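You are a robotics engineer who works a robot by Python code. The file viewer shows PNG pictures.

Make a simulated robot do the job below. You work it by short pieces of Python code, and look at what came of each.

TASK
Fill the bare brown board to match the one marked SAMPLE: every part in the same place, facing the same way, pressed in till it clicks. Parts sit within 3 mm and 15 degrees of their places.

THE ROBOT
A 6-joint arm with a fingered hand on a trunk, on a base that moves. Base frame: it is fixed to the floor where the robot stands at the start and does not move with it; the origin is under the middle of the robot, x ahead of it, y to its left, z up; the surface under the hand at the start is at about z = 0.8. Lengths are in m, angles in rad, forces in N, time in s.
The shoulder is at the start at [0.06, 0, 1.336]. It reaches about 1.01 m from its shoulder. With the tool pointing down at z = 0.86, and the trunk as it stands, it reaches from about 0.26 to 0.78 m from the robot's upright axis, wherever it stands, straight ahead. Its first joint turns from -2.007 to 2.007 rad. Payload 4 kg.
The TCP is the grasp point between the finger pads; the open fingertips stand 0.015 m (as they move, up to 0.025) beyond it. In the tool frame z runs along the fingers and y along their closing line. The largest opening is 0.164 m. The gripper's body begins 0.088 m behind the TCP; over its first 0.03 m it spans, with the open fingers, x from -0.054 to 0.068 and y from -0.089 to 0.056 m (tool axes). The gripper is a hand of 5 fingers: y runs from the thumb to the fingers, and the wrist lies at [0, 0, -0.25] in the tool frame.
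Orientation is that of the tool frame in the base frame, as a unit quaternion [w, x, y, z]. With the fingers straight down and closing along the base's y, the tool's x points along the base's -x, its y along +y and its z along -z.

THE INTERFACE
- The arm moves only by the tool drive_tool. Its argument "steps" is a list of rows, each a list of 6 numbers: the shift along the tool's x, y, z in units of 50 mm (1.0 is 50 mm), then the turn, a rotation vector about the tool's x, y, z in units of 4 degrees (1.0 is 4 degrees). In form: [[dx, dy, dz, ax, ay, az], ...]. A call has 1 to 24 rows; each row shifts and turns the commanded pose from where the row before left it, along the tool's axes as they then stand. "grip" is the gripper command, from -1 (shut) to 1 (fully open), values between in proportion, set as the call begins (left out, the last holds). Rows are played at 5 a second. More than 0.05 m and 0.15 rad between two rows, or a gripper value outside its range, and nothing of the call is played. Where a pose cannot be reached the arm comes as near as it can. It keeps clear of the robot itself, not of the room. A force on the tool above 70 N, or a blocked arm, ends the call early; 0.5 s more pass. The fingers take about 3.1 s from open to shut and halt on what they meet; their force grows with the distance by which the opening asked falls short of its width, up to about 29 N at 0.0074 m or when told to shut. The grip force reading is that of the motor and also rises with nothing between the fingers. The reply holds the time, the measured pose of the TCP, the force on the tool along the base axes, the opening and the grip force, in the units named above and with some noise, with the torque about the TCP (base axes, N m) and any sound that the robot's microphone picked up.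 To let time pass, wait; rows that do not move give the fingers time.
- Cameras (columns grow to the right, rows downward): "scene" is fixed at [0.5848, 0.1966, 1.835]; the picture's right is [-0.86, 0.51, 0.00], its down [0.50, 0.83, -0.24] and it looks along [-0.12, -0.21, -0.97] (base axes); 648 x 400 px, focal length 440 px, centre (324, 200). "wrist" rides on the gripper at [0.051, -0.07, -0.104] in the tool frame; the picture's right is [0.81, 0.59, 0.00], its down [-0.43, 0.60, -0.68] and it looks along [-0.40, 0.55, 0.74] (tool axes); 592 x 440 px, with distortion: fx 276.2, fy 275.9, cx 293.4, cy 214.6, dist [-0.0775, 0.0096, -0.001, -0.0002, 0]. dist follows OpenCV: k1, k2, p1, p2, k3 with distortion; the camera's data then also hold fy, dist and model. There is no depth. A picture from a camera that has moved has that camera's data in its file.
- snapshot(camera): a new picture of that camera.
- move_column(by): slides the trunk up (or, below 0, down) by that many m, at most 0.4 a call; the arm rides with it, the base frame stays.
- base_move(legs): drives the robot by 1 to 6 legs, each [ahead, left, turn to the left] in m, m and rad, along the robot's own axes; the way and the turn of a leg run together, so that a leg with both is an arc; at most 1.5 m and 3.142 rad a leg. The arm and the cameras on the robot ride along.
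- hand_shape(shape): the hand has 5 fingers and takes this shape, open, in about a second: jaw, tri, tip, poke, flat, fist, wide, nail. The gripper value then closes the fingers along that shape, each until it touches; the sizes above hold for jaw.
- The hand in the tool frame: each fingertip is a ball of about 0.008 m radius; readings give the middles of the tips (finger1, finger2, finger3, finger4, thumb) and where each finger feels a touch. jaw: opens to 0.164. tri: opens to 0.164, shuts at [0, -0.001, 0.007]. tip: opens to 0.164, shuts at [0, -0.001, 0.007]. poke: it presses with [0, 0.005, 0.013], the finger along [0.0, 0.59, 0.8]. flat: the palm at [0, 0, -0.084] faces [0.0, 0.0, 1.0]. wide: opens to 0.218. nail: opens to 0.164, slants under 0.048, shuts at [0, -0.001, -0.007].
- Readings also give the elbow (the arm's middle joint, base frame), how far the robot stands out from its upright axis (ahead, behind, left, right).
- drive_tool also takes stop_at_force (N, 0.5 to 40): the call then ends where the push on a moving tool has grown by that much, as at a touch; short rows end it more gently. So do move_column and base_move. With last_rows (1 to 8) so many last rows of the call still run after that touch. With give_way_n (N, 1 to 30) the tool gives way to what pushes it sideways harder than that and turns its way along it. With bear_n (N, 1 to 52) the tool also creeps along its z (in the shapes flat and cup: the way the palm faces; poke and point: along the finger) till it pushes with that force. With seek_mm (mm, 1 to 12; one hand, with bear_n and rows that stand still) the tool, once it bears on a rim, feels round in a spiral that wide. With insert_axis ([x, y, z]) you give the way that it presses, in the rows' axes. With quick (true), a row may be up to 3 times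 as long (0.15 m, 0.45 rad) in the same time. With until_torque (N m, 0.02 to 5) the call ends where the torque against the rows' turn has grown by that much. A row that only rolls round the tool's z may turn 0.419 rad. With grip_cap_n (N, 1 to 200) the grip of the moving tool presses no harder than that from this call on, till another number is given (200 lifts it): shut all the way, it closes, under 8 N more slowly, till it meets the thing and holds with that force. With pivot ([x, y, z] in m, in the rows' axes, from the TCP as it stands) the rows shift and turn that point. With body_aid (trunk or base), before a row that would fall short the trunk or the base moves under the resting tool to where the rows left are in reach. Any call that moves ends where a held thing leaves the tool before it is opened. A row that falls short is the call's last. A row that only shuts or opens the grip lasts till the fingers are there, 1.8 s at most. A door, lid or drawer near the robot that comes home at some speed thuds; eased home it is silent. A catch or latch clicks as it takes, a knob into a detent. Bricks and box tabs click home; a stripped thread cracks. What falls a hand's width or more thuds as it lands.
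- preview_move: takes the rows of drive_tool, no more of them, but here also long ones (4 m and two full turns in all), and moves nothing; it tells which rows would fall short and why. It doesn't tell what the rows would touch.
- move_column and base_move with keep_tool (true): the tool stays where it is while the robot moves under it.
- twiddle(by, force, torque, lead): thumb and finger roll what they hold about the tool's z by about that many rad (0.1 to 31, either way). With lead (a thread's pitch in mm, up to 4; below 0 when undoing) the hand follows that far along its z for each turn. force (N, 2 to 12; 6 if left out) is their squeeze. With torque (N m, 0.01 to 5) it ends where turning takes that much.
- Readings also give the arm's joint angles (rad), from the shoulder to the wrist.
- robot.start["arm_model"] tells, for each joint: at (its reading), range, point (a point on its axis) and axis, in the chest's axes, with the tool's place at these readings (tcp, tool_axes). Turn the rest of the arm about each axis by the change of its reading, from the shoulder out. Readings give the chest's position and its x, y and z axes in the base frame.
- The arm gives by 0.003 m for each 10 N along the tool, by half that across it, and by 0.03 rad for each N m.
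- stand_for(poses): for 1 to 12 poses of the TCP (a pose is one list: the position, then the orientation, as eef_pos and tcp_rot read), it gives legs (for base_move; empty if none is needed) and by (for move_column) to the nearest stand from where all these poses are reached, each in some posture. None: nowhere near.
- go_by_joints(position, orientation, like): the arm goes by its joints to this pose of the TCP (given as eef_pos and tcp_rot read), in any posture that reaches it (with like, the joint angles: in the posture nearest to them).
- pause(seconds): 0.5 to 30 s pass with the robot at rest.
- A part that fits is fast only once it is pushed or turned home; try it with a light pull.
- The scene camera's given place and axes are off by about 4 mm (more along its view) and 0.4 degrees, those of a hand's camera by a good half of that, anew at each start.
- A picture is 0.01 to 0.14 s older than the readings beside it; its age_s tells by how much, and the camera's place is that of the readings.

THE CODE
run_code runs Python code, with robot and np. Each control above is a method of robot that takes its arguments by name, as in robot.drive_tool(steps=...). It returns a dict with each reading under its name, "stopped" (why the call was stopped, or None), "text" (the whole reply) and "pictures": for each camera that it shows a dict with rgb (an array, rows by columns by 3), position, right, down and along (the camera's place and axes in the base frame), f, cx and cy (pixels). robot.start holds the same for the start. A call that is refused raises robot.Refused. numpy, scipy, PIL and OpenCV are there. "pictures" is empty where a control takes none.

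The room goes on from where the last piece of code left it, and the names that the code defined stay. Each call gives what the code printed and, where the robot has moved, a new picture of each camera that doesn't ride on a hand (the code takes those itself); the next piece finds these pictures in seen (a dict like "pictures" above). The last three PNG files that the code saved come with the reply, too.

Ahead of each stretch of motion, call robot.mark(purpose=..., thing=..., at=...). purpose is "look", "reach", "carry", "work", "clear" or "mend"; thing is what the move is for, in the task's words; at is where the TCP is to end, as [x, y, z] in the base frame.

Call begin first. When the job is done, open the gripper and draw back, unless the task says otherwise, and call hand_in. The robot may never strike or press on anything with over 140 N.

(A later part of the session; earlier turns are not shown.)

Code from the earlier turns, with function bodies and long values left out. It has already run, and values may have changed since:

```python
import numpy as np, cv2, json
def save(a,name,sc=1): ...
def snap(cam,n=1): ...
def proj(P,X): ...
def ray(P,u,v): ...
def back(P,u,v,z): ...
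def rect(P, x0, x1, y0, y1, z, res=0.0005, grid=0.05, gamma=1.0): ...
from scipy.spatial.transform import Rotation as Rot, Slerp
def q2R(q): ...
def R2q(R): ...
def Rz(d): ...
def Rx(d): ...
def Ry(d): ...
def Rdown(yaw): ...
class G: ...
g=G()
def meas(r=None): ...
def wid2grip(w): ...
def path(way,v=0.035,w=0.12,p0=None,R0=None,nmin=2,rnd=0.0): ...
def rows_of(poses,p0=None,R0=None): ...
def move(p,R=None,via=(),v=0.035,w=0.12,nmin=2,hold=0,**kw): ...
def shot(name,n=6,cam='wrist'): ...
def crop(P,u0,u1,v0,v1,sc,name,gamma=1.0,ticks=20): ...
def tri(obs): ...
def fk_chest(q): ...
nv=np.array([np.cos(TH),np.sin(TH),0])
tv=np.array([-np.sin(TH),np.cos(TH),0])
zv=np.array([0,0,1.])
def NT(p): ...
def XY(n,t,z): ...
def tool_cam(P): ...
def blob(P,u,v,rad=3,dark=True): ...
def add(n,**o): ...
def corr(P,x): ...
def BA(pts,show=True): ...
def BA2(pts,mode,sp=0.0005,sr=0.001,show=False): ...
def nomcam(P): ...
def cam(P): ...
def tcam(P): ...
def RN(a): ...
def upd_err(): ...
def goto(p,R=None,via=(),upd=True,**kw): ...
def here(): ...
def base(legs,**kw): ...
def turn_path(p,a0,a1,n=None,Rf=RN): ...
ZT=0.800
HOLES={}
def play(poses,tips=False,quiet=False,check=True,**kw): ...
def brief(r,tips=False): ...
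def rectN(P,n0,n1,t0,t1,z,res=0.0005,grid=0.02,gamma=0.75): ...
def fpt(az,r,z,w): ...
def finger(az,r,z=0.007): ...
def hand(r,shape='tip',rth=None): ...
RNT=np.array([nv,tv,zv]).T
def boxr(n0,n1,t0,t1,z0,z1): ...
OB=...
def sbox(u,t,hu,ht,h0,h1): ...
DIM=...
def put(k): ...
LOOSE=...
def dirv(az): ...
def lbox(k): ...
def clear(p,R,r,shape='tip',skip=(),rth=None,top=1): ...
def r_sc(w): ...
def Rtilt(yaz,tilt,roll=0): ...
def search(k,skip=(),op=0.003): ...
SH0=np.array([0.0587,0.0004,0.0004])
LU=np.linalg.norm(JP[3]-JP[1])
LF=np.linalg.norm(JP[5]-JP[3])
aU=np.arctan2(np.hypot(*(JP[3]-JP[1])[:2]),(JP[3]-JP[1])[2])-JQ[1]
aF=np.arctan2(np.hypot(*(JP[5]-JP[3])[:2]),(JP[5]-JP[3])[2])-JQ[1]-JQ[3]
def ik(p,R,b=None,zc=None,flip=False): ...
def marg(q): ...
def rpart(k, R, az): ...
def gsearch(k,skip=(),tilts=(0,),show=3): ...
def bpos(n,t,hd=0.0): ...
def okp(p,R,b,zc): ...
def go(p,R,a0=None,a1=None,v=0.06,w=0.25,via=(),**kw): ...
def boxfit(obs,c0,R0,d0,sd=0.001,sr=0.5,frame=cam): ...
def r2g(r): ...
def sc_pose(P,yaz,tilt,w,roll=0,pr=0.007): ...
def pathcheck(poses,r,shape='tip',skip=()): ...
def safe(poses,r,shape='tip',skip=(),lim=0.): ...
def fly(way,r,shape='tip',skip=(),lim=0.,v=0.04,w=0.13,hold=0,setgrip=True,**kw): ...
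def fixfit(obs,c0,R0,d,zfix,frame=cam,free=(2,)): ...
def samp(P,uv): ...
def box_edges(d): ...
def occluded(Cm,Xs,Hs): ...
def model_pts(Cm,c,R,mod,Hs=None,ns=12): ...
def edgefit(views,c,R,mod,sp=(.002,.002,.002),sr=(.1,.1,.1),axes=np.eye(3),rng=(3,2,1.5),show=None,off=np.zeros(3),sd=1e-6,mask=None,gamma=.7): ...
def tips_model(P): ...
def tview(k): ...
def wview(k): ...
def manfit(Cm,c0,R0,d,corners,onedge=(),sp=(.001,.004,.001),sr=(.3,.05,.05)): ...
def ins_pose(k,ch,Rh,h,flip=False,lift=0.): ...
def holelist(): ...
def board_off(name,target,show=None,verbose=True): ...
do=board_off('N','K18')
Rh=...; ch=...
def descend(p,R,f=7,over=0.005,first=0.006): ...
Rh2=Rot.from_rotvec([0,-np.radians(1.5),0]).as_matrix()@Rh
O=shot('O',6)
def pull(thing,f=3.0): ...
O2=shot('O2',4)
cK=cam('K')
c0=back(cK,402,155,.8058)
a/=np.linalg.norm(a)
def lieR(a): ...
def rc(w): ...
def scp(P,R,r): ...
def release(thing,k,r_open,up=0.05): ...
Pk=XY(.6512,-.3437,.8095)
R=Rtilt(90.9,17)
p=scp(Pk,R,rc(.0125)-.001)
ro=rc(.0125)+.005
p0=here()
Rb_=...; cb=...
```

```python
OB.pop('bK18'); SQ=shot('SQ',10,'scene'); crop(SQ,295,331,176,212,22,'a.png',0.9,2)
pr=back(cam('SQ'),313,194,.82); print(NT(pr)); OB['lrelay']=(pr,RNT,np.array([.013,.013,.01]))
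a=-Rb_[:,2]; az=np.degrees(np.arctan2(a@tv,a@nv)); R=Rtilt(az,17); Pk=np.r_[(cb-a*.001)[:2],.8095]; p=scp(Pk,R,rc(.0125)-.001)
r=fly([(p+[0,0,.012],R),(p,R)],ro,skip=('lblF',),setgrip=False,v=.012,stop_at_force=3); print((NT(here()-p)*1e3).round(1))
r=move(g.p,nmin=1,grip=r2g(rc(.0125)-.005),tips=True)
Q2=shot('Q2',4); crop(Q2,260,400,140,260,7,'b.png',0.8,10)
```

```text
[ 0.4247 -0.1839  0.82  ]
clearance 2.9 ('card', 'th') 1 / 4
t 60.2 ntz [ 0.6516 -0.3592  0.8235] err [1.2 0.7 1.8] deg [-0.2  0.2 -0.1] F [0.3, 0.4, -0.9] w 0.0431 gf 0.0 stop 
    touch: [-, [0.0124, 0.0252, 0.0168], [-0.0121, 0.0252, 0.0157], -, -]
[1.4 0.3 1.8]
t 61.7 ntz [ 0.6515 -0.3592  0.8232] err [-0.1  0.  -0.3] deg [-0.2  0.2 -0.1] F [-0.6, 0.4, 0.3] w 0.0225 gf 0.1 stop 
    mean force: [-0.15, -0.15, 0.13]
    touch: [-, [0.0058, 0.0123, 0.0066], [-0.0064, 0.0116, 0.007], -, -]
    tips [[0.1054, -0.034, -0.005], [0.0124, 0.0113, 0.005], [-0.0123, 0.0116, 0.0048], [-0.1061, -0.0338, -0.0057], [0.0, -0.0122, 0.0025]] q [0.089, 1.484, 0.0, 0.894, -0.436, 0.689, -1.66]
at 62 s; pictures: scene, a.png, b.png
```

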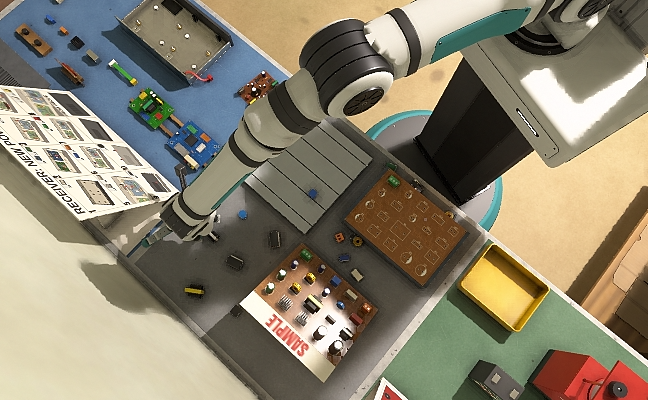

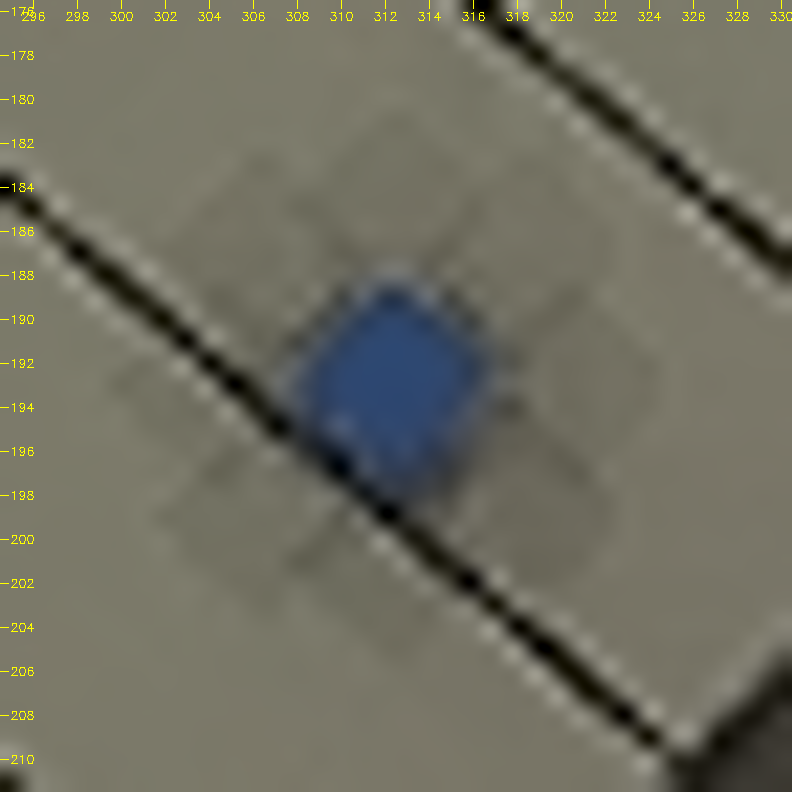

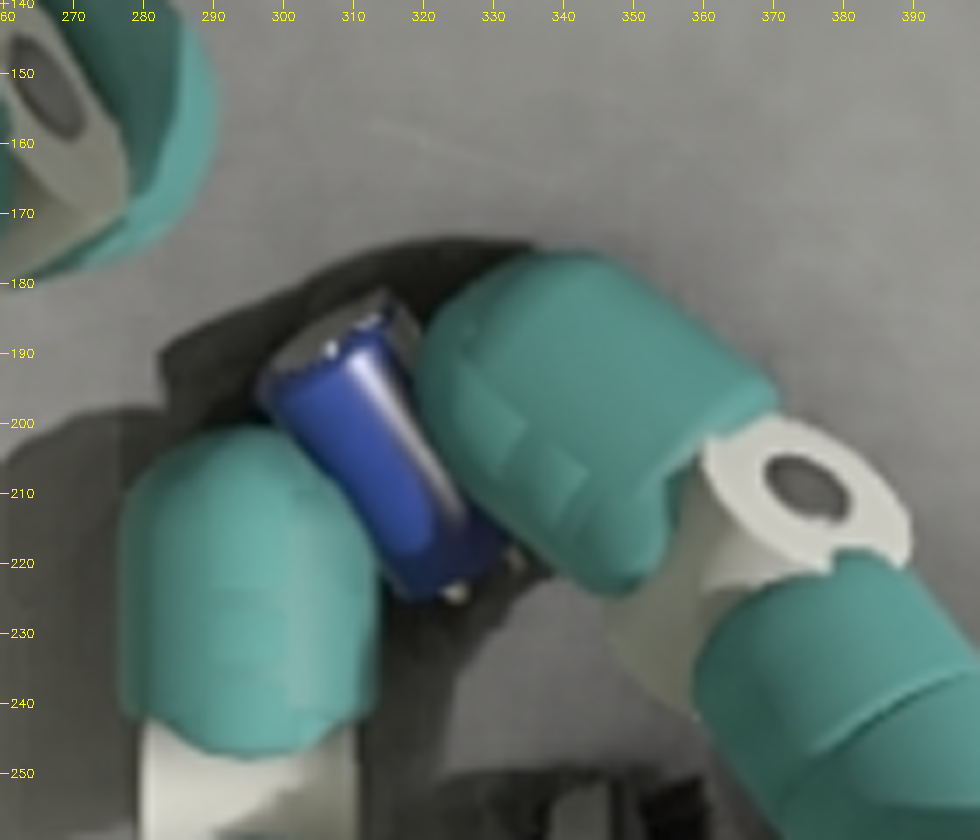

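```python
def finger(az,r,z=0.007):
    K=np.array([0.042,-0.092]); T=np.array([r,z]); d=np.linalg.norm(T-K); L1,L2=0.056,0.054
    al=np.arctan2(T[0]-K[0],T[1]-K[1]); be=np.arccos(np.clip((L1*L1+d*d-L2*L2)/(2*L1*d),-1,1)); be=max(be,0.12)
    M=K+L1*np.array([np.sin(al+be),np.cos(al+be)])
    out=[(T+(M-T)*s,rad) for s,rad in((0,.010),(.12,.010),(.25,.010),(.4,.0095),(.55,.0095),(.7,.01),(.85,.0105),(1,.011))]+[(M+(K-M)*s,.0105) for s in(.2,.4,.6,.8,1)]
    a=np.radians(az); return np.array([[p[0]*np.cos(a),p[0]*np.sin(a),p[1],rad] for p,rad in out])
def ropen(w): return (w/2+.0132)/.588
OB.pop('lblF')
robot.mark(purpose='carry',thing='blue capacitor',at=list(XY(.225,-.25,.825)))
p0=here(); r=fly([(p0+[0,0,.03],g.R),(p0+XY(-.03,.02,.07),g.R)],.018,setgrip=False,v=.025,lim=-3,tips=True)
Q3=shot('Q3',6); crop(Q3,260,400,140,260,7,'b.png',0.8,10)
```

```text
clearance 10.9 ('card', 'th') 0 / 5
t 63.5 ntz [ 0.621  -0.3397  0.8917] err [-0.4 -0.7 -1.8] deg [-0.1  0.1 -0.1] F [-0.1, -0.1, 0.6] w 0.0222 gf 0.1 stop 
    touch: [-, [0.0054, 0.0159, 0.0093], [-0.0051, 0.0156, 0.0094], -, -]
    tips [[0.1116, -0.0364, -0.0105], [0.0121, 0.0148, 0.0066], [-0.0121, 0.0147, 0.0075], [-0.113, -0.0358, -0.011], [-0.0001, -0.0197, 0.0069]] q [0.079, 1.208, 0.0, 1.262, -0.492, 0.609, -1.581]
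at 64 s; pictures: scene, b.png
```

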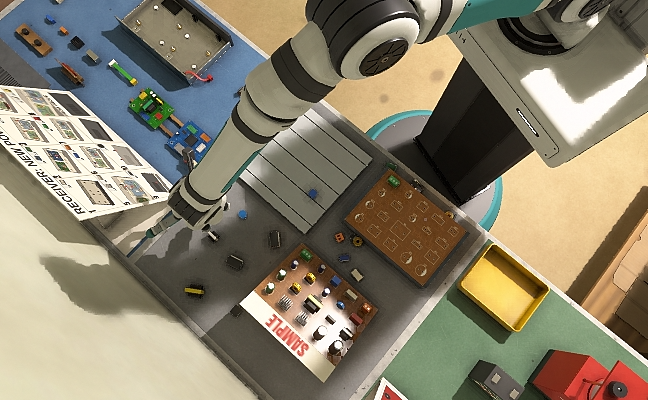

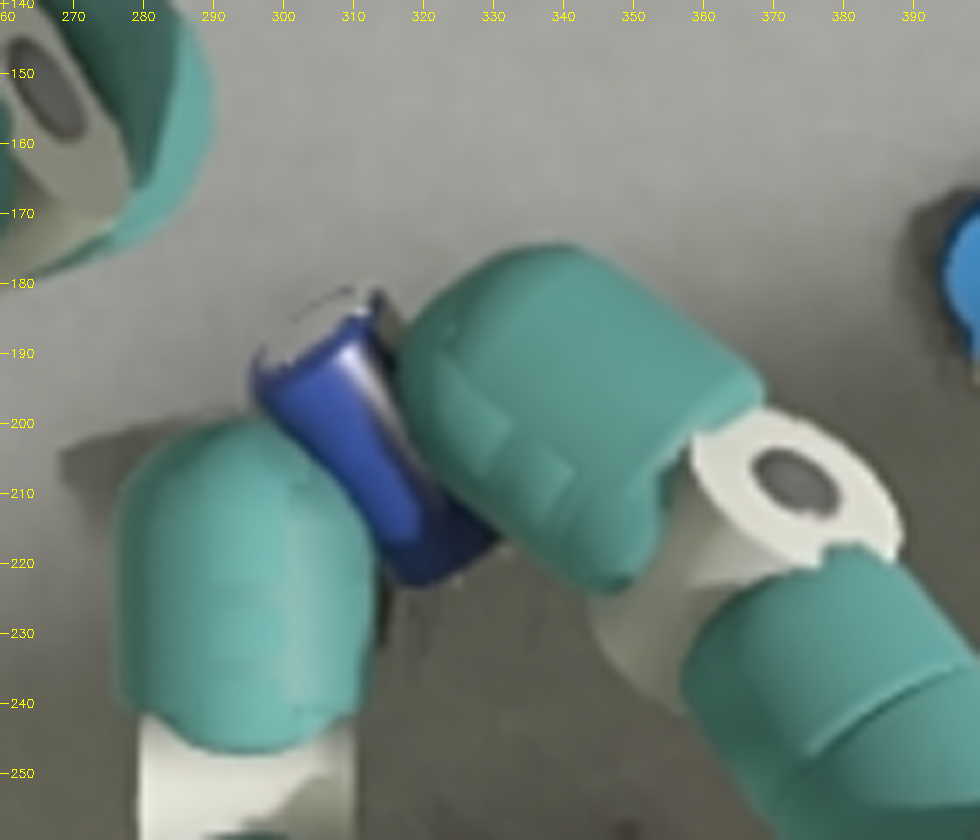

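```python
def to_tool(k,c,R):
    n_=nomcam(g.pics[k]); return n_['Rt'].T@(c-n_['pt']),n_['Rt'].T@R
ct,Rt_=to_tool('Q2',cb,Rb_); print(ct*1e3,Rt_.round(2))
def tview(k,shr=0.0035):
    Hs=tips_model(g.pics[k]); Hs[:,3]-=shr; return (tcam(k),Hs)
CB=('cyl',[.0128,.0128,.020])
ch,Rh=edgefit([tview('Q3',.002)],np.array([0,ct[1]-.004,ct[2]-.001]),Rt_,CB,sp=(.0007,.003,.001),sr=(.2,.001,.05),rng=(5,3,1.5),show='a.png'); print(ch*1e3,Rh.round(3))
```

```text
[ 1.2663 20.8525 11.3514] [[-1.    0.   -0.  ]
 [ 0.   -0.29 -0.96]
 [-0.   -0.96  0.29]]
fit d [ 0.9  0.3 -0.3] rot [-5.8  0.   1.2] sd [0.4 0.5 0.8] [1.1 0.1 1.2] n 32 rms 0.62 dims [12.8 12.8 20. ]
[ 0.9405 17.1603 10.0073] [[-1.     0.01   0.018]
 [-0.02  -0.387 -0.922]
 [-0.002 -0.922  0.387]]
at 64 s; pictures: a.png
```

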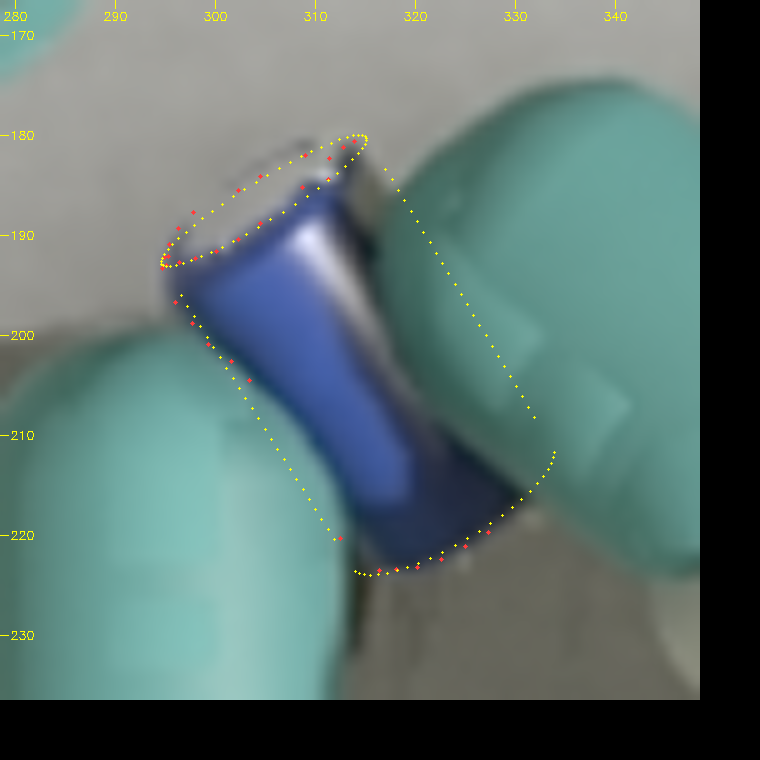

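```python
def qpath(poses,q0=None,zc=None):
    q=np.array(g.last['joint angles'] if q0 is None else q0); out=[]
    for p,R in poses:
        c=[x for x in(ik(p+g.e,R,None,zc),ik(p+g.e,R,None,zc,True)) if x is not None]
        if not c: out.append(q*np.nan); continue
        c2=[]
        for x in c:
            x=x.copy(); x[[4,6]]=q[[4,6]]+(x[[4,6]]-q[[4,6]]+np.pi)%(2*np.pi)-np.pi; c2.append(x)
        q=min(c2,key=lambda x:np.abs(x-q).sum()); out.append(q)
    return np.array(out)
for ts in(-.18,-.25,-.32):
    Pk=XY(.229,ts,.811); way=[(scp(Pk,Rtilt(0,tl),.022)-g.e,Rtilt(0,tl)) for tl in(10,0,-10,-20,-30,-42)]
    q=qpath(path([(way[0][0]+[0,0,.05],way[0][1])]))[-1]; print(ts); print(qpath(way,q).round(2))
```

```text
-0.18
[[ 0.31  1.08  0.    2.32 -2.4   0.15  1.79]
 [ 0.42  1.1   0.    2.39 -3.14  0.35  2.41]
 [ 0.57  1.16  0.    2.43 -3.39  0.57  2.48]
 [ 0.76  1.24  0.    2.43 -3.6   0.75  2.44]
 [ 0.98  1.33  0.    2.4  -3.82  0.87  2.38]
 [ 1.24  1.44  0.    2.31 -4.13  0.93  2.34]]
-0.25
[[ 0.49  1.07  0.    2.21 -1.68  0.13  0.88]
 [ 0.61  1.07  0.    2.28 -3.14  0.21  2.22]
 [ 0.75  1.1   0.    2.32 -3.54  0.4   2.47]
 [ 0.9   1.16  0.    2.32 -3.78  0.57  2.51]
 [ 1.06  1.24  0.    2.29 -4.    0.7   2.53]
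 [ 1.24  1.35  0.    2.21 -4.28  0.83  2.56]]
-0.32
[[ 0.63  1.07  0.    2.08 -0.96  0.17  0.02]
 [ 0.73  1.06  0.    2.14  0.   -0.06 -1.04]
 [ 0.85  1.08  0.    2.18 -0.71 -0.25 -0.46]
 [ 0.98  1.13  0.    2.18 -0.92 -0.43 -0.4 ]
 [ 1.11  1.2   0.    2.15 -1.1  -0.59 -0.37]
 [ 1.25  1.3   0.    2.07 -1.31 -0.77 -0.34]]
at 64 s; pictures: none, as the robot has not moved
```

```python
def fk(q,b=None,zc=None):
    b=np.array(g.last['robot x, y, heading'] if b is None else b); zc=g.last['chest position'][2] if zc is None else zc
    Rb=Rz(np.degrees(b[2])); Ra=Rz(-np.degrees(q[0])); u=q[1]+aU; f=q[1]+q[3]+aF
    pw=SH0+Ra@np.array([LU*np.sin(u)+LF*np.sin(f),0,LU*np.cos(u)+LF*np.cos(f)])
    R=Rb@Ra@Ry(np.degrees(q[1]+q[3]))@Rot.from_euler('ZYZ',[q[4],q[5],q[6]+np.pi/2]).as_matrix()
    return Rb@pw+[b[0],b[1],zc]+.25*R[:,2],R
def qnow(): return qpath([(g.p,g.R)])[0]
def jpath(way,v=0.045,w=0.135,flips=None,jv=0.3):
    qs=[qnow()]+[ik(np.array(p),R,flip=bool(flips and flips[i])) for i,(p,R) in enumerate(way)]
    for i,q in enumerate(qs):
        if q is None or marg(q)<0.0: raise RuntimeError('joint limit at way point %d: %s'%(i,q))
    Qs=np.vstack([np.linspace(a,b,40,endpoint=False) for a,b in zip(qs[:-1],qs[1:])]+[qs[-1][None]])
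    if len(qs)>2:
        from scipy.ndimage import gaussian_filter1d
        pad=np.vstack([2*Qs[0]-Qs[20:0:-1],Qs,2*Qs[-1]-Qs[-2:-22:-1]]); Qs=gaussian_filter1d(pad,4,axis=0)[20:-20]
    F=[fk(q) for q in Qs]
    c=np.r_[0,np.cumsum([max(np.linalg.norm(b[0]-a[0])/v,Rot.from_matrix(a[1].T@b[1]).magnitude()/w,np.abs(qb-qa).max()/jv,1e-7) for a,b,qa,qb in zip(F[:-1],F[1:],Qs[:-1],Qs[1:])])]
    n=max(2,int(np.ceil(c[-1]+1.6))); sp=np.ones(n)
    if n>=5: sp[0]=.45;sp[1]=.85;sp[-2]=.75;sp[-1]=.35
    s=np.cumsum(sp)/sp.sum()*c[-1]; Qr=np.stack([np.interp(s,c,Qs[:,k]) for k in range(7)],1); g.Qr=Qr
    ps=[(fk(q)[0]-g.e,fk(q)[1]) for q in Qr]; ps[-1]=(np.array(way[-1][0])-g.e,way[-1][1]); return ps
def jfly(way,r,shape='tip',skip=(),lim=0.,setgrip=True,dry=False,v=.045,w=.135,flips=None,**kw):
    ps=jpath(way,v,w,flips); safe(ps,r,shape,skip,lim)
    if dry: print(robot.preview_move(steps=rows_of(ps[:24]))['text'][:300],len(ps)); return ps
    if setgrip: kw.setdefault('grip',r2g(r))
    rr=play(ps,**kw)
    if not rr['stopped'] and 'out of reach' not in rr['text'] and np.linalg.norm(rr['wrist_force'])<2.5: upd_err()
    return rr
print(fk(qnow())[0]-here())
TS=-.205
R=Rtilt(0,8); p=XY(.2345,TS,.8063)-R@ch
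way=[(XY(.42,-.27,.90),Rtilt(45,12)),(p+[0,0,.045],R),(p+[0,0,.015],R)]
ps=jfly(way,.019,dry=True); print(g.Qr.round(2)[::2])
R2=Rtilt(0,-42); p2=scp(XY(.229,TS,.811),R2,.02)
print(robot.preview_move(steps=rows_of(ps+[(scp(XY(.229,TS,.815),Rtilt(0,tl),.02),Rtilt(0,tl)) for tl in(0,-10,-20,-30,-42)]))['text'], ik(p2,R2))
```

```text
[0. 0. 0.]
clearance 17.5 ('table', 'f2') 14 / 15
every row is in reach
fingertips at the last pose, as now bent (base frame): [[0.203, -0.035, 0.85], [0.28, -0.115, 0.825], [0.288, -0.137, 0.825], [0.273, -0.248, 0.849], [0.252, -0.137, 0.829]] 15
[[ 0.09  1.2   0.    1.3  -0.49  0.6  -1.53]
 [ 0.11  1.11  0.    1.5  -0.49  0.54 -1.28]
 [ 0.13  1.01  0.    1.72 -0.5   0.48 -1.01]
 [ 0.17  0.93  0.    1.92 -0.4   0.39 -0.86]
 [ 0.23  0.93  0.    2.06  0.02  0.25 -1.1 ]
 [ 0.31  0.93  0.    2.21  0.51  0.08 -1.4 ]
 [ 0.38  0.93  0.    2.35  0.96 -0.08 -1.68]
 [ 0.39  1.03  0.    2.31  0.77 -0.13 -1.46]]
every row is in reach
fingertips at the last pose, as now bent (base frame): [[0.198, -0.035, 0.792], [0.277, -0.114, 0.813], [0.285, -0.137, 0.813], [0.268, -0.248, 0.792], [0.257, -0.133, 0.79]] [ 1.2319  1.3999  0.      2.2822 -1.0334 -0.8924 -0.7216]
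at 64 s; pictures: scene
```

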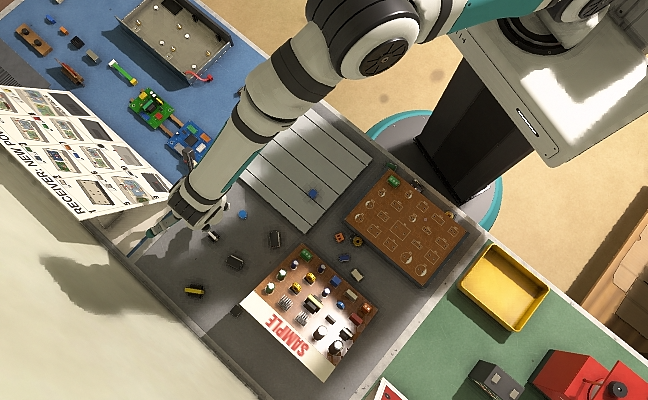

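```python
r=jfly(way,.019,setgrip=False,tips=True)
U=shot('U',6); crop(U,130,470,0,370,4.2,'a.png',0.8,10)
save(rectN(cam('U'),.195,.285,-.26,-.13,ZT,.00015,.01),'b.png')
```

```text
clearance 17.5 ('table', 'f2') 14 / 15
t 67.2 ntz [ 0.2177 -0.2076  0.8337] err [-0.7 -1.9  0.1] deg [0.1 0.2 0.4] F [0.5, -0.1, -0.2] w 0.022 gf 0.1 stop 
    touch: [-, [0.0055, 0.0165, 0.0085], [-0.0052, 0.0159, 0.0091], -, -]
    tips [[0.1115, -0.0363, -0.0108], [0.0109, 0.0147, 0.0067], [-0.0115, 0.0157, 0.0069], [-0.113, -0.0358, -0.011], [-0.0004, -0.0186, 0.0061]] q [0.387, 1.025, 0.0, 2.316, 0.777, -0.127, -1.471]
at 67 s; pictures: scene, a.png, b.png
```

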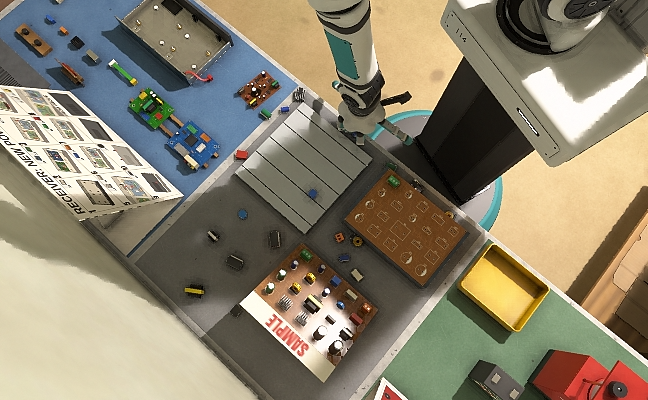

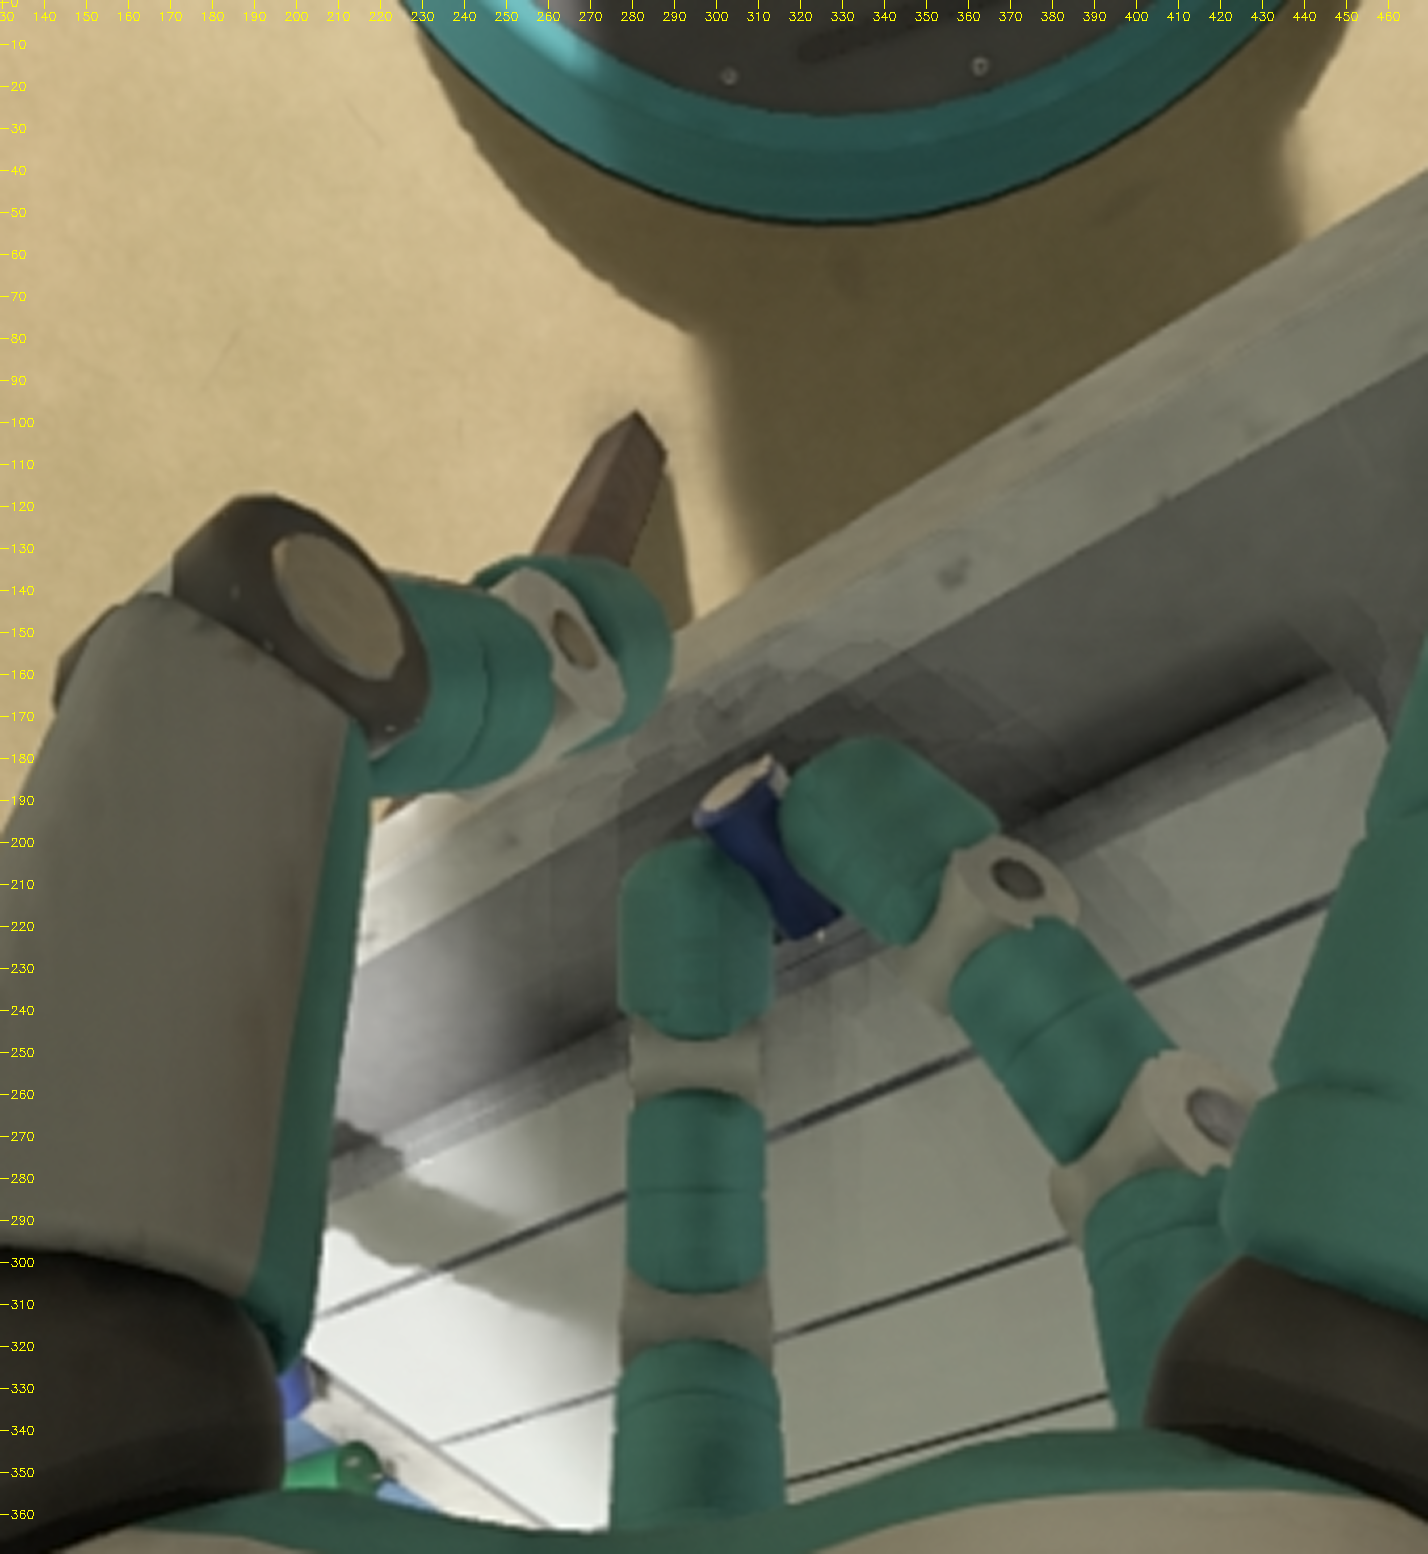

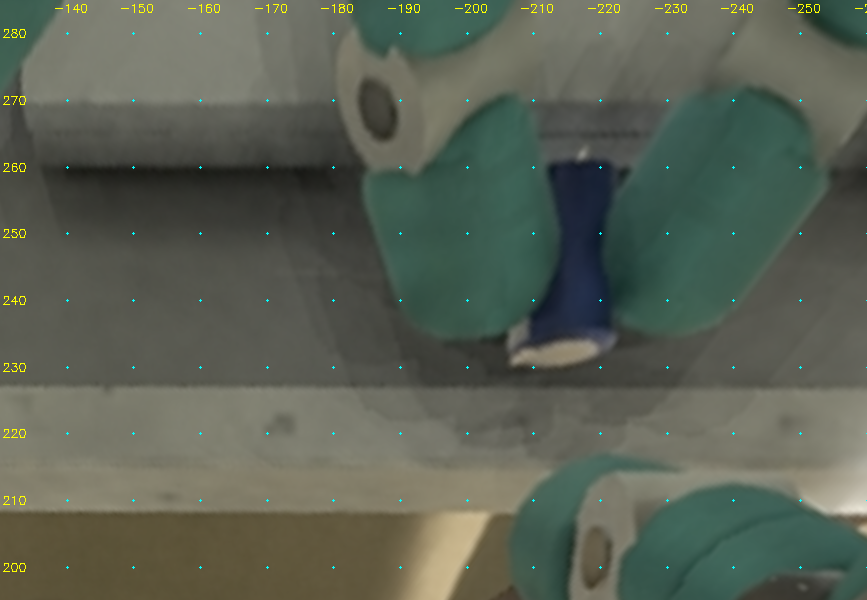

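```python
OB['table']=boxr(.215,.9,-1.2,1.,.77,.80)
r=move(g.p-[0,0,.017],v=.003,stop_at_force=2.2)
r=move(g.p+[0,0,.0015]-g.R[:,1]*0,nmin=1,hold=2,grip=r2g(ropen(.0125)),tips=True)
V=shot('V',6); crop(V,260,400,140,260,7,'a.png',0.7,10)
```

```text
t 69.5 ntz [ 0.2177 -0.2074  0.819 ] err [  0.    0.2 -14.7] deg [0.1 0.1 0.4] F [-0.6, 0.4, 1.1] w 0.0234 gf 0.0 stop stopped in row 8: the force on the tool changed by as much a
    touch: [-, [0.0056, 0.0153, 0.0083], [-0.0062, 0.0158, 0.0077], -, -]
t 71.3 ntz [ 0.2198 -0.2062  0.822 ] err [1.6 1.8 1.5] deg [ 0.1 -0.   0.4] F [-1.8, -0.4, 3.0] w 0.0501 gf 0.1 stop 
    mean force: [-1.55, -0.03, 2.77]
    touch: [-, [0.0269, 0.0414, 0.0011], [-0.0253, 0.0406, 0.0014], -, -]
    tips [[0.1115, -0.0363, -0.0108], [0.0218, 0.0259, 0.007], [-0.019, 0.0259, 0.0072], [-0.113, -0.0358, -0.011], [-0.0003, -0.0332, 0.0061]] q [0.386, 1.065, 0.0, 2.29, 0.696, -0.138, -1.391]
at 71 s; pictures: scene, a.png
```

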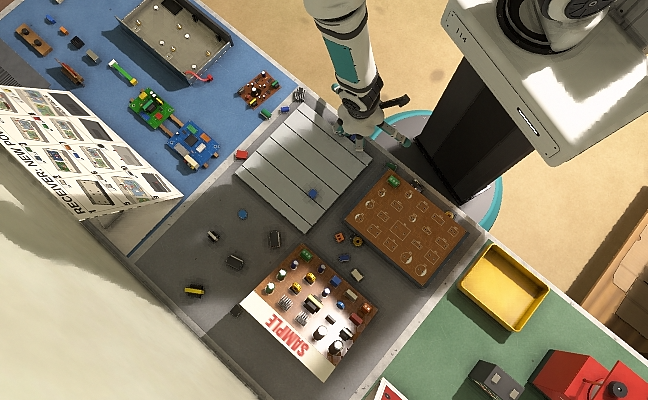

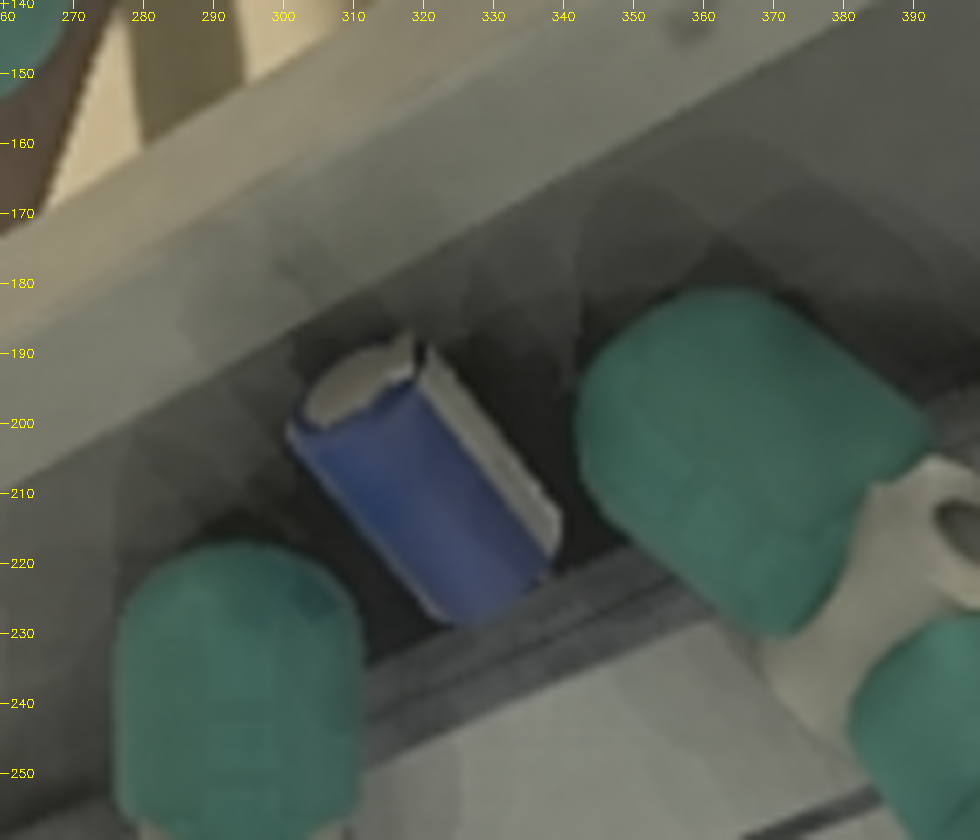

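```python
def wview(k,shr=0.002):
    n_=nomcam(g.pics[k]); Hs=tips_model(g.pics[k]); Hs[:,3]-=shr; Hs[:,:3]=n_['pt']+Hs[:,:3]@n_['Rt'].T; return (cam(k),Hs)
c0=back(cam('V'),320.5,209,.80625); print(NT(c0))
cb,Rb_=edgefit([wview('V')],c0,lieR(dirv(5)),CB,sp=(.003,.003,.0001),sr=(.001,.001,.2),rng=(5,3,1.5),show='a.png'); print(NT(cb),Rb_[:,2]@RNT)
print([NT(back(cam('V'),*uv,ZT)).round(4) for uv in((300,186.3),(380,143),(315,233.7),(348,218))])
```

```text
[ 0.2431 -0.206   0.8063]
fit d [-0.5  0.1  0. ] rot [ 0.  -0.  -1.2] sd [0.1 0.1 0.1] [0.1 0.1 0.7] n 56 rms 0.6 dims [12.8 12.8 20. ]
[ 0.2426 -0.2058  0.8063] [-0.9978 -0.0665 -0.0001]
[array([ 0.2275, -0.2098,  0.8   ]), array([ 0.2283, -0.1617,  0.8   ]), array([ 0.2611, -0.2215,  0.8   ]), array([ 0.2611, -0.1979,  0.8   ])]
at 71 s; pictures: a.png
```

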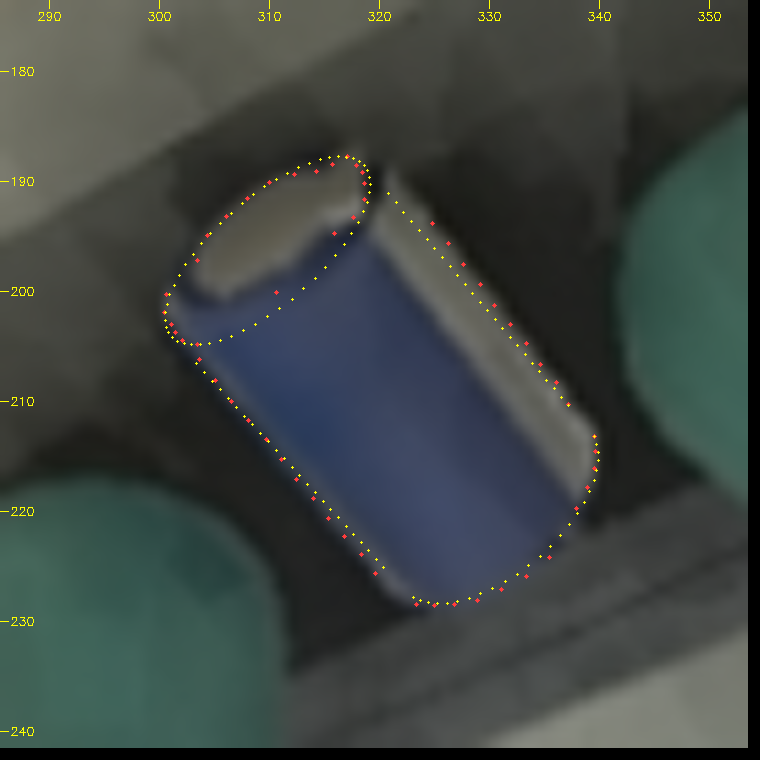

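```python
def az_of(a): return float(np.degrees(np.arctan2(a@tv,a@nv)))
az=az_of(-Rb_[:,2]); rl=.025
Pk=np.r_[(cb+Rb_[:,2]*.0052)[:2],.8108]
for tl in(-34,-38,-42):
    R=Rtilt(az,tl); p=scp(Pk,R,rl); print(tl,clear(p,R,rl,top=3),clear(p,R,.0327,top=2))
R=Rtilt(az,-37); p=scp(Pk,R,rl)
robot.mark(purpose='reach',thing='blue capacitor',at=list(p))
way=[(scp(Pk+[0,0,.007],Rtilt(az,tl),.031),Rtilt(az,tl)) for tl in(-3,-20)]+[(p+[0,0,.002],R)]
r=fly(way,.0327,setgrip=False,lim=-2,v=.02,w=.12,tips=True)
X1=shot('X1',6)
cb,Rb_=edgefit([wview('X1')],cb,Rb_,CB,sp=(.003,.003,.0001),sr=(.001,.001,.1),rng=(5,3,1.5),show='a.png'); print(NT(cb),Rb_[:,2]@RNT)
crop(X1,200,460,100,300,5,'b.png',0.7,10)
```

```text
-34 [(np.float64(3.8), 'table', 'f2'), (np.float64(10.6), 'plate', 'f3'), (np.float64(53.0), 'lgrF', 'f1')] [(np.float64(5.3), 'plate', 'f3'), (np.float64(7.3), 'table', 'f2')]
-38 [(np.float64(3.1), 'table', 'th'), (np.float64(10.6), 'plate', 'f3'), (np.float64(52.3), 'lgrF', 'f1')] [(np.float64(5.6), 'plate', 'f3'), (np.float64(7.6), 'table', 'f2')]
-42 [(np.float64(1.1), 'table', 'th'), (np.float64(10.6), 'plate', 'f3'), (np.float64(51.5), 'lgrF', 'f1')] [(np.float64(5.9), 'plate', 'f3'), (np.float64(6.8), 'table', 'th')]
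clearance 4.6 ('plate', 'f3') 0 / 9
t 74.1 ntz [ 0.2173 -0.2065  0.8051] err [-0.2  1.  -1.1] deg [-0.1  0.1  0.2] F [-0.6, -0.3, 0.3] w 0.0497 gf 0.0 stop 
    tips [[0.1115, -0.0363, -0.0108], [0.0194, 0.0266, 0.0073], [-0.0188, 0.0271, 0.0069], [-0.113, -0.0358, -0.011], [-0.0003, -0.0332, 0.0061]] q [1.103, 1.339, 0.0, 2.307, -0.944, -0.833, -0.716]
fit d [-3.8 -1.3 -0.1] rot [-0.   0.  -1.5] sd [0.7 0.1 0.2] [0.1 0.1 0.6] n 53 rms 0.55 dims [12.8 12.8 20. ]
[ 0.2386 -0.2059  0.8062] [-0.9992 -0.0412  0.    ]
at 74 s; pictures: scene, a.png, b.png
```

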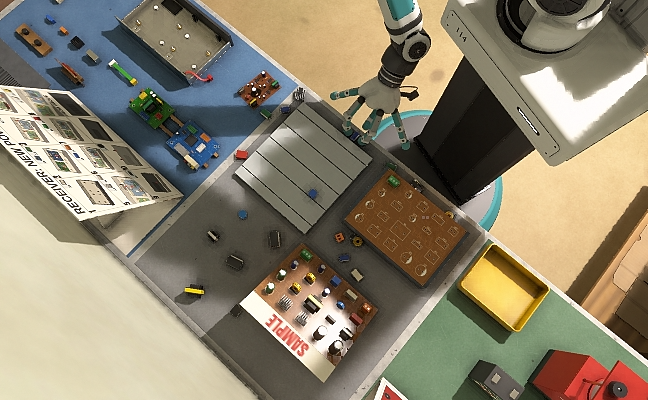

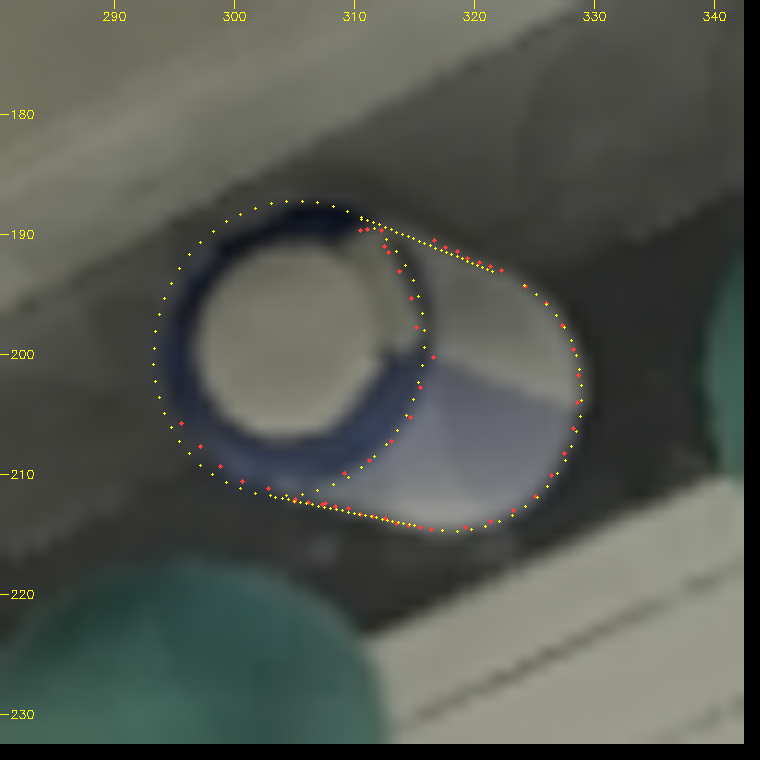

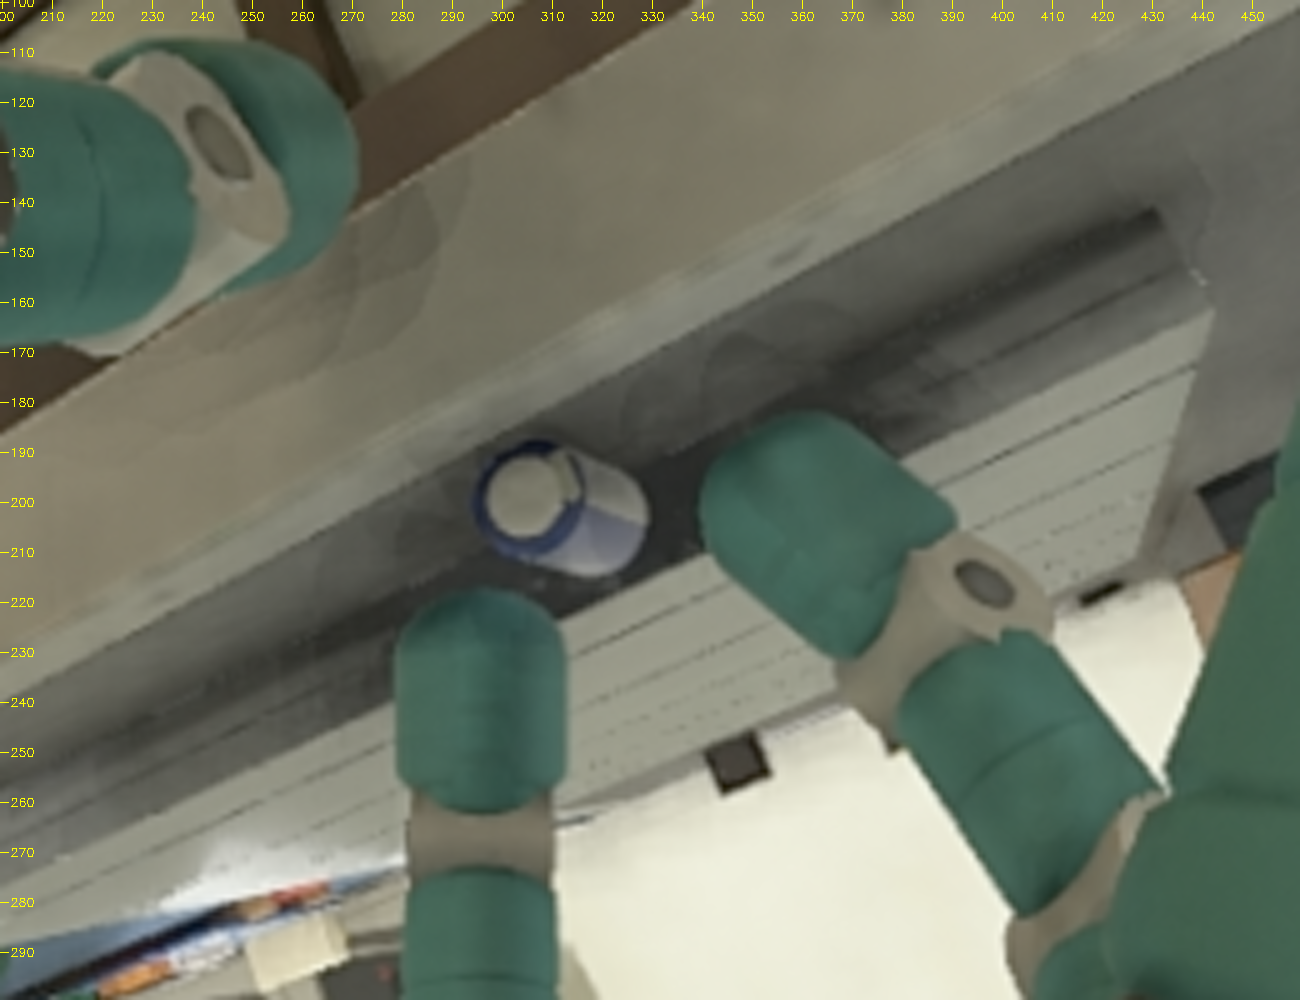

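```python
c0=XY(.2420,-.2058,.80625)
cb,Rb_=edgefit([wview('X1')],c0,Rb_,CB,axes=RNT,sp=(.0007,.003,.003),sr=(.001,.001,.1),rng=(5,3,1.5)); print(NT(cb),Rb_[:,2]@RNT)
def on_plane(Cm,uv,p0,nrm):
    d=ray(Cm,*uv); return Cm['position']+d*((p0-Cm['position'])@nrm)/(d@nrm)
def roll_from_top(Cm,c,R,h,uv_c,uv_s):
    top=c+R[:,2]*h/2; v=R.T@(on_plane(Cm,uv_s,top,R[:,2])-on_plane(Cm,uv_c,top,R[:,2])); return np.degrees(np.arctan2(v[1],v[0])),v
print(Rb_[:,0]@RNT, roll_from_top(cam('X1'),cb,Rb_,.02,(304.2,198.5),(313.6,194.6)))
az=az_of(-Rb_[:,2]); R=Rtilt(az,-37); Pk=cb+Rb_[:,2]*.0052+[0,0,.0040]; p=scp(Pk,R,rl); print(NT(p-here())*1e3)
r=fly([(p,R)],.0327,setgrip=False,lim=-3,v=.003,stop_at_force=3)
r=move(g.p,nmin=1,grip=r2g(.0245),tips=True)
X2=shot('X2',6); crop(X2,260,400,140,260,7,'a.png',0.7,10)
```

```text
fit d [ 3.2 -1.7 -1.6] rot [-0.   0.   1.1] sd [1.8 0.5 0.4] [0.1 0.1 0.7] n 56 rms 0.85 dims [12.8 12.8 20. ]
[ 0.2452 -0.2075  0.8047] [-0.9982 -0.0598  0.0002]
[ 0.0598 -0.9982 -0.    ] (np.float64(174.2051689830288), array([-0.0058,  0.0006,  0.    ]))
[ 2.4079 -2.4827 -3.0173]
clearance 2.9 ('plate', 'f3') 3 / 4
t 75.4 ntz [ 0.2205 -0.2084  0.8017] err [ 0.5  0.8 -0.4] deg [-0.1  0.1  0.2] F [-0.1, -0.6, 0.3] w 0.0497 gf 0.0 stop 
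t 77.1 ntz [ 0.2199 -0.21    0.8026] err [ 0.  -1.7  0.9] deg [-0.1  0.1  0.2] F [-0.2, -0.5, 2.0] w 0.0321 gf 0.1 stop 
    mean force: [-0.05, 0.02, 1.65]
    touch: [-, [0.018, 0.0188, 0.0176], [-0.0184, 0.0168, 0.0168], -, -]
    tips [[0.1116, -0.0366, -0.0099], [0.015, 0.0218, 0.0079], [-0.0147, 0.0208, 0.0068], [-0.1139, -0.0371, -0.0108], [-0.0004, -0.025, 0.0065]] q [1.093, 1.347, 0.0, 2.297, -0.935, -0.838, -0.702]
at 77 s; pictures: scene, a.png
```

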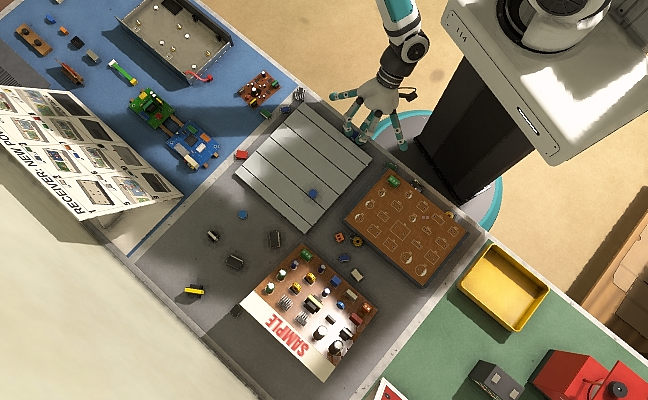

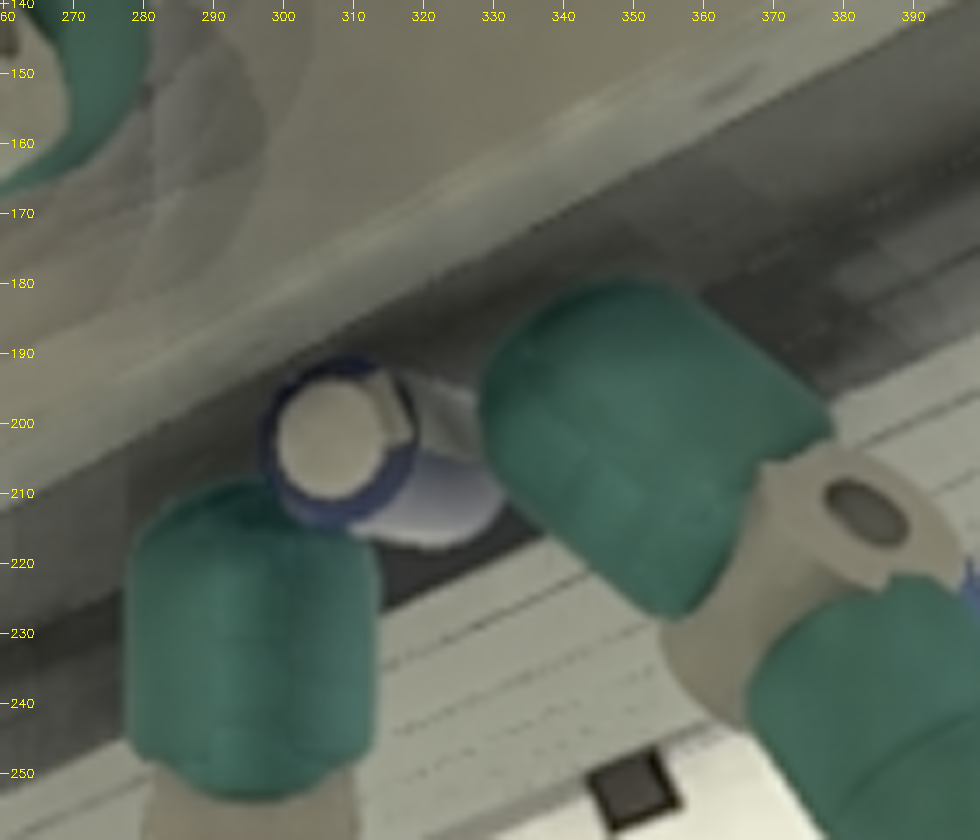

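```python
r=move(g.p+XY(-.0005,0,.002),nmin=1,hold=1,grip=r2g(.0215),tips=True)
X3=shot('X3',4); a=crop(X3,260,380,150,250,6,None,0.7,10)
robot.mark(purpose='carry',thing='blue capacitor',at=list(XY(*HOLES['C19'][:2],.87)))
r=move(g.p+XY(-.004,0,.03),v=.012,tips=True); upd_err()
X4=shot('X4',4); b=crop(X4,260,380,150,250,6,None,0.7,10); save(np.hstack([a,b]),'a.png')
```

```text
t 78.6 ntz [ 0.2183 -0.2106  0.8057] err [-0.9 -2.6  2. ] deg [-0.1 -0.   0. ] F [-2.7, -1.4, 3.6] w 0.0271 gf 4.6 stop 
    touch: [-, [0.0088, 0.0122, 0.0099], [-0.0064, 0.0127, 0.0074], -, [-0.0003, -0.0108, 0.0082]]
    tips [[0.1004, -0.0319, -0.0001], [0.0108, 0.0137, 0.0053], [-0.012, 0.0147, 0.0058], [-0.0931, -0.0311, 0.0033], [-0.0003, -0.0159, 0.0041]] q [1.096, 1.339, 0.0, 2.304, -0.937, -0.836, -0.703]
t 80.6 ntz [ 0.2191 -0.2084  0.8089] err [-0.8 -0.2  5.2] deg [-0.1  0.1  0.2] F [-0.8, -0.1, 0.1] w 0.0276 gf 0.1 stop stopped in row 3: the held thing left the tool; the commande
    tips [[0.1042, -0.0343, -0.0036], [0.0137, 0.0189, 0.0067], [-0.013, 0.0173, 0.0069], [-0.1125, -0.0359, -0.0099], [-0.0002, -0.0214, 0.0068]] q [1.1, 1.33, 0.0, 2.314, -0.937, -0.834, -0.707]
at 81 s; pictures: scene, a.png
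```

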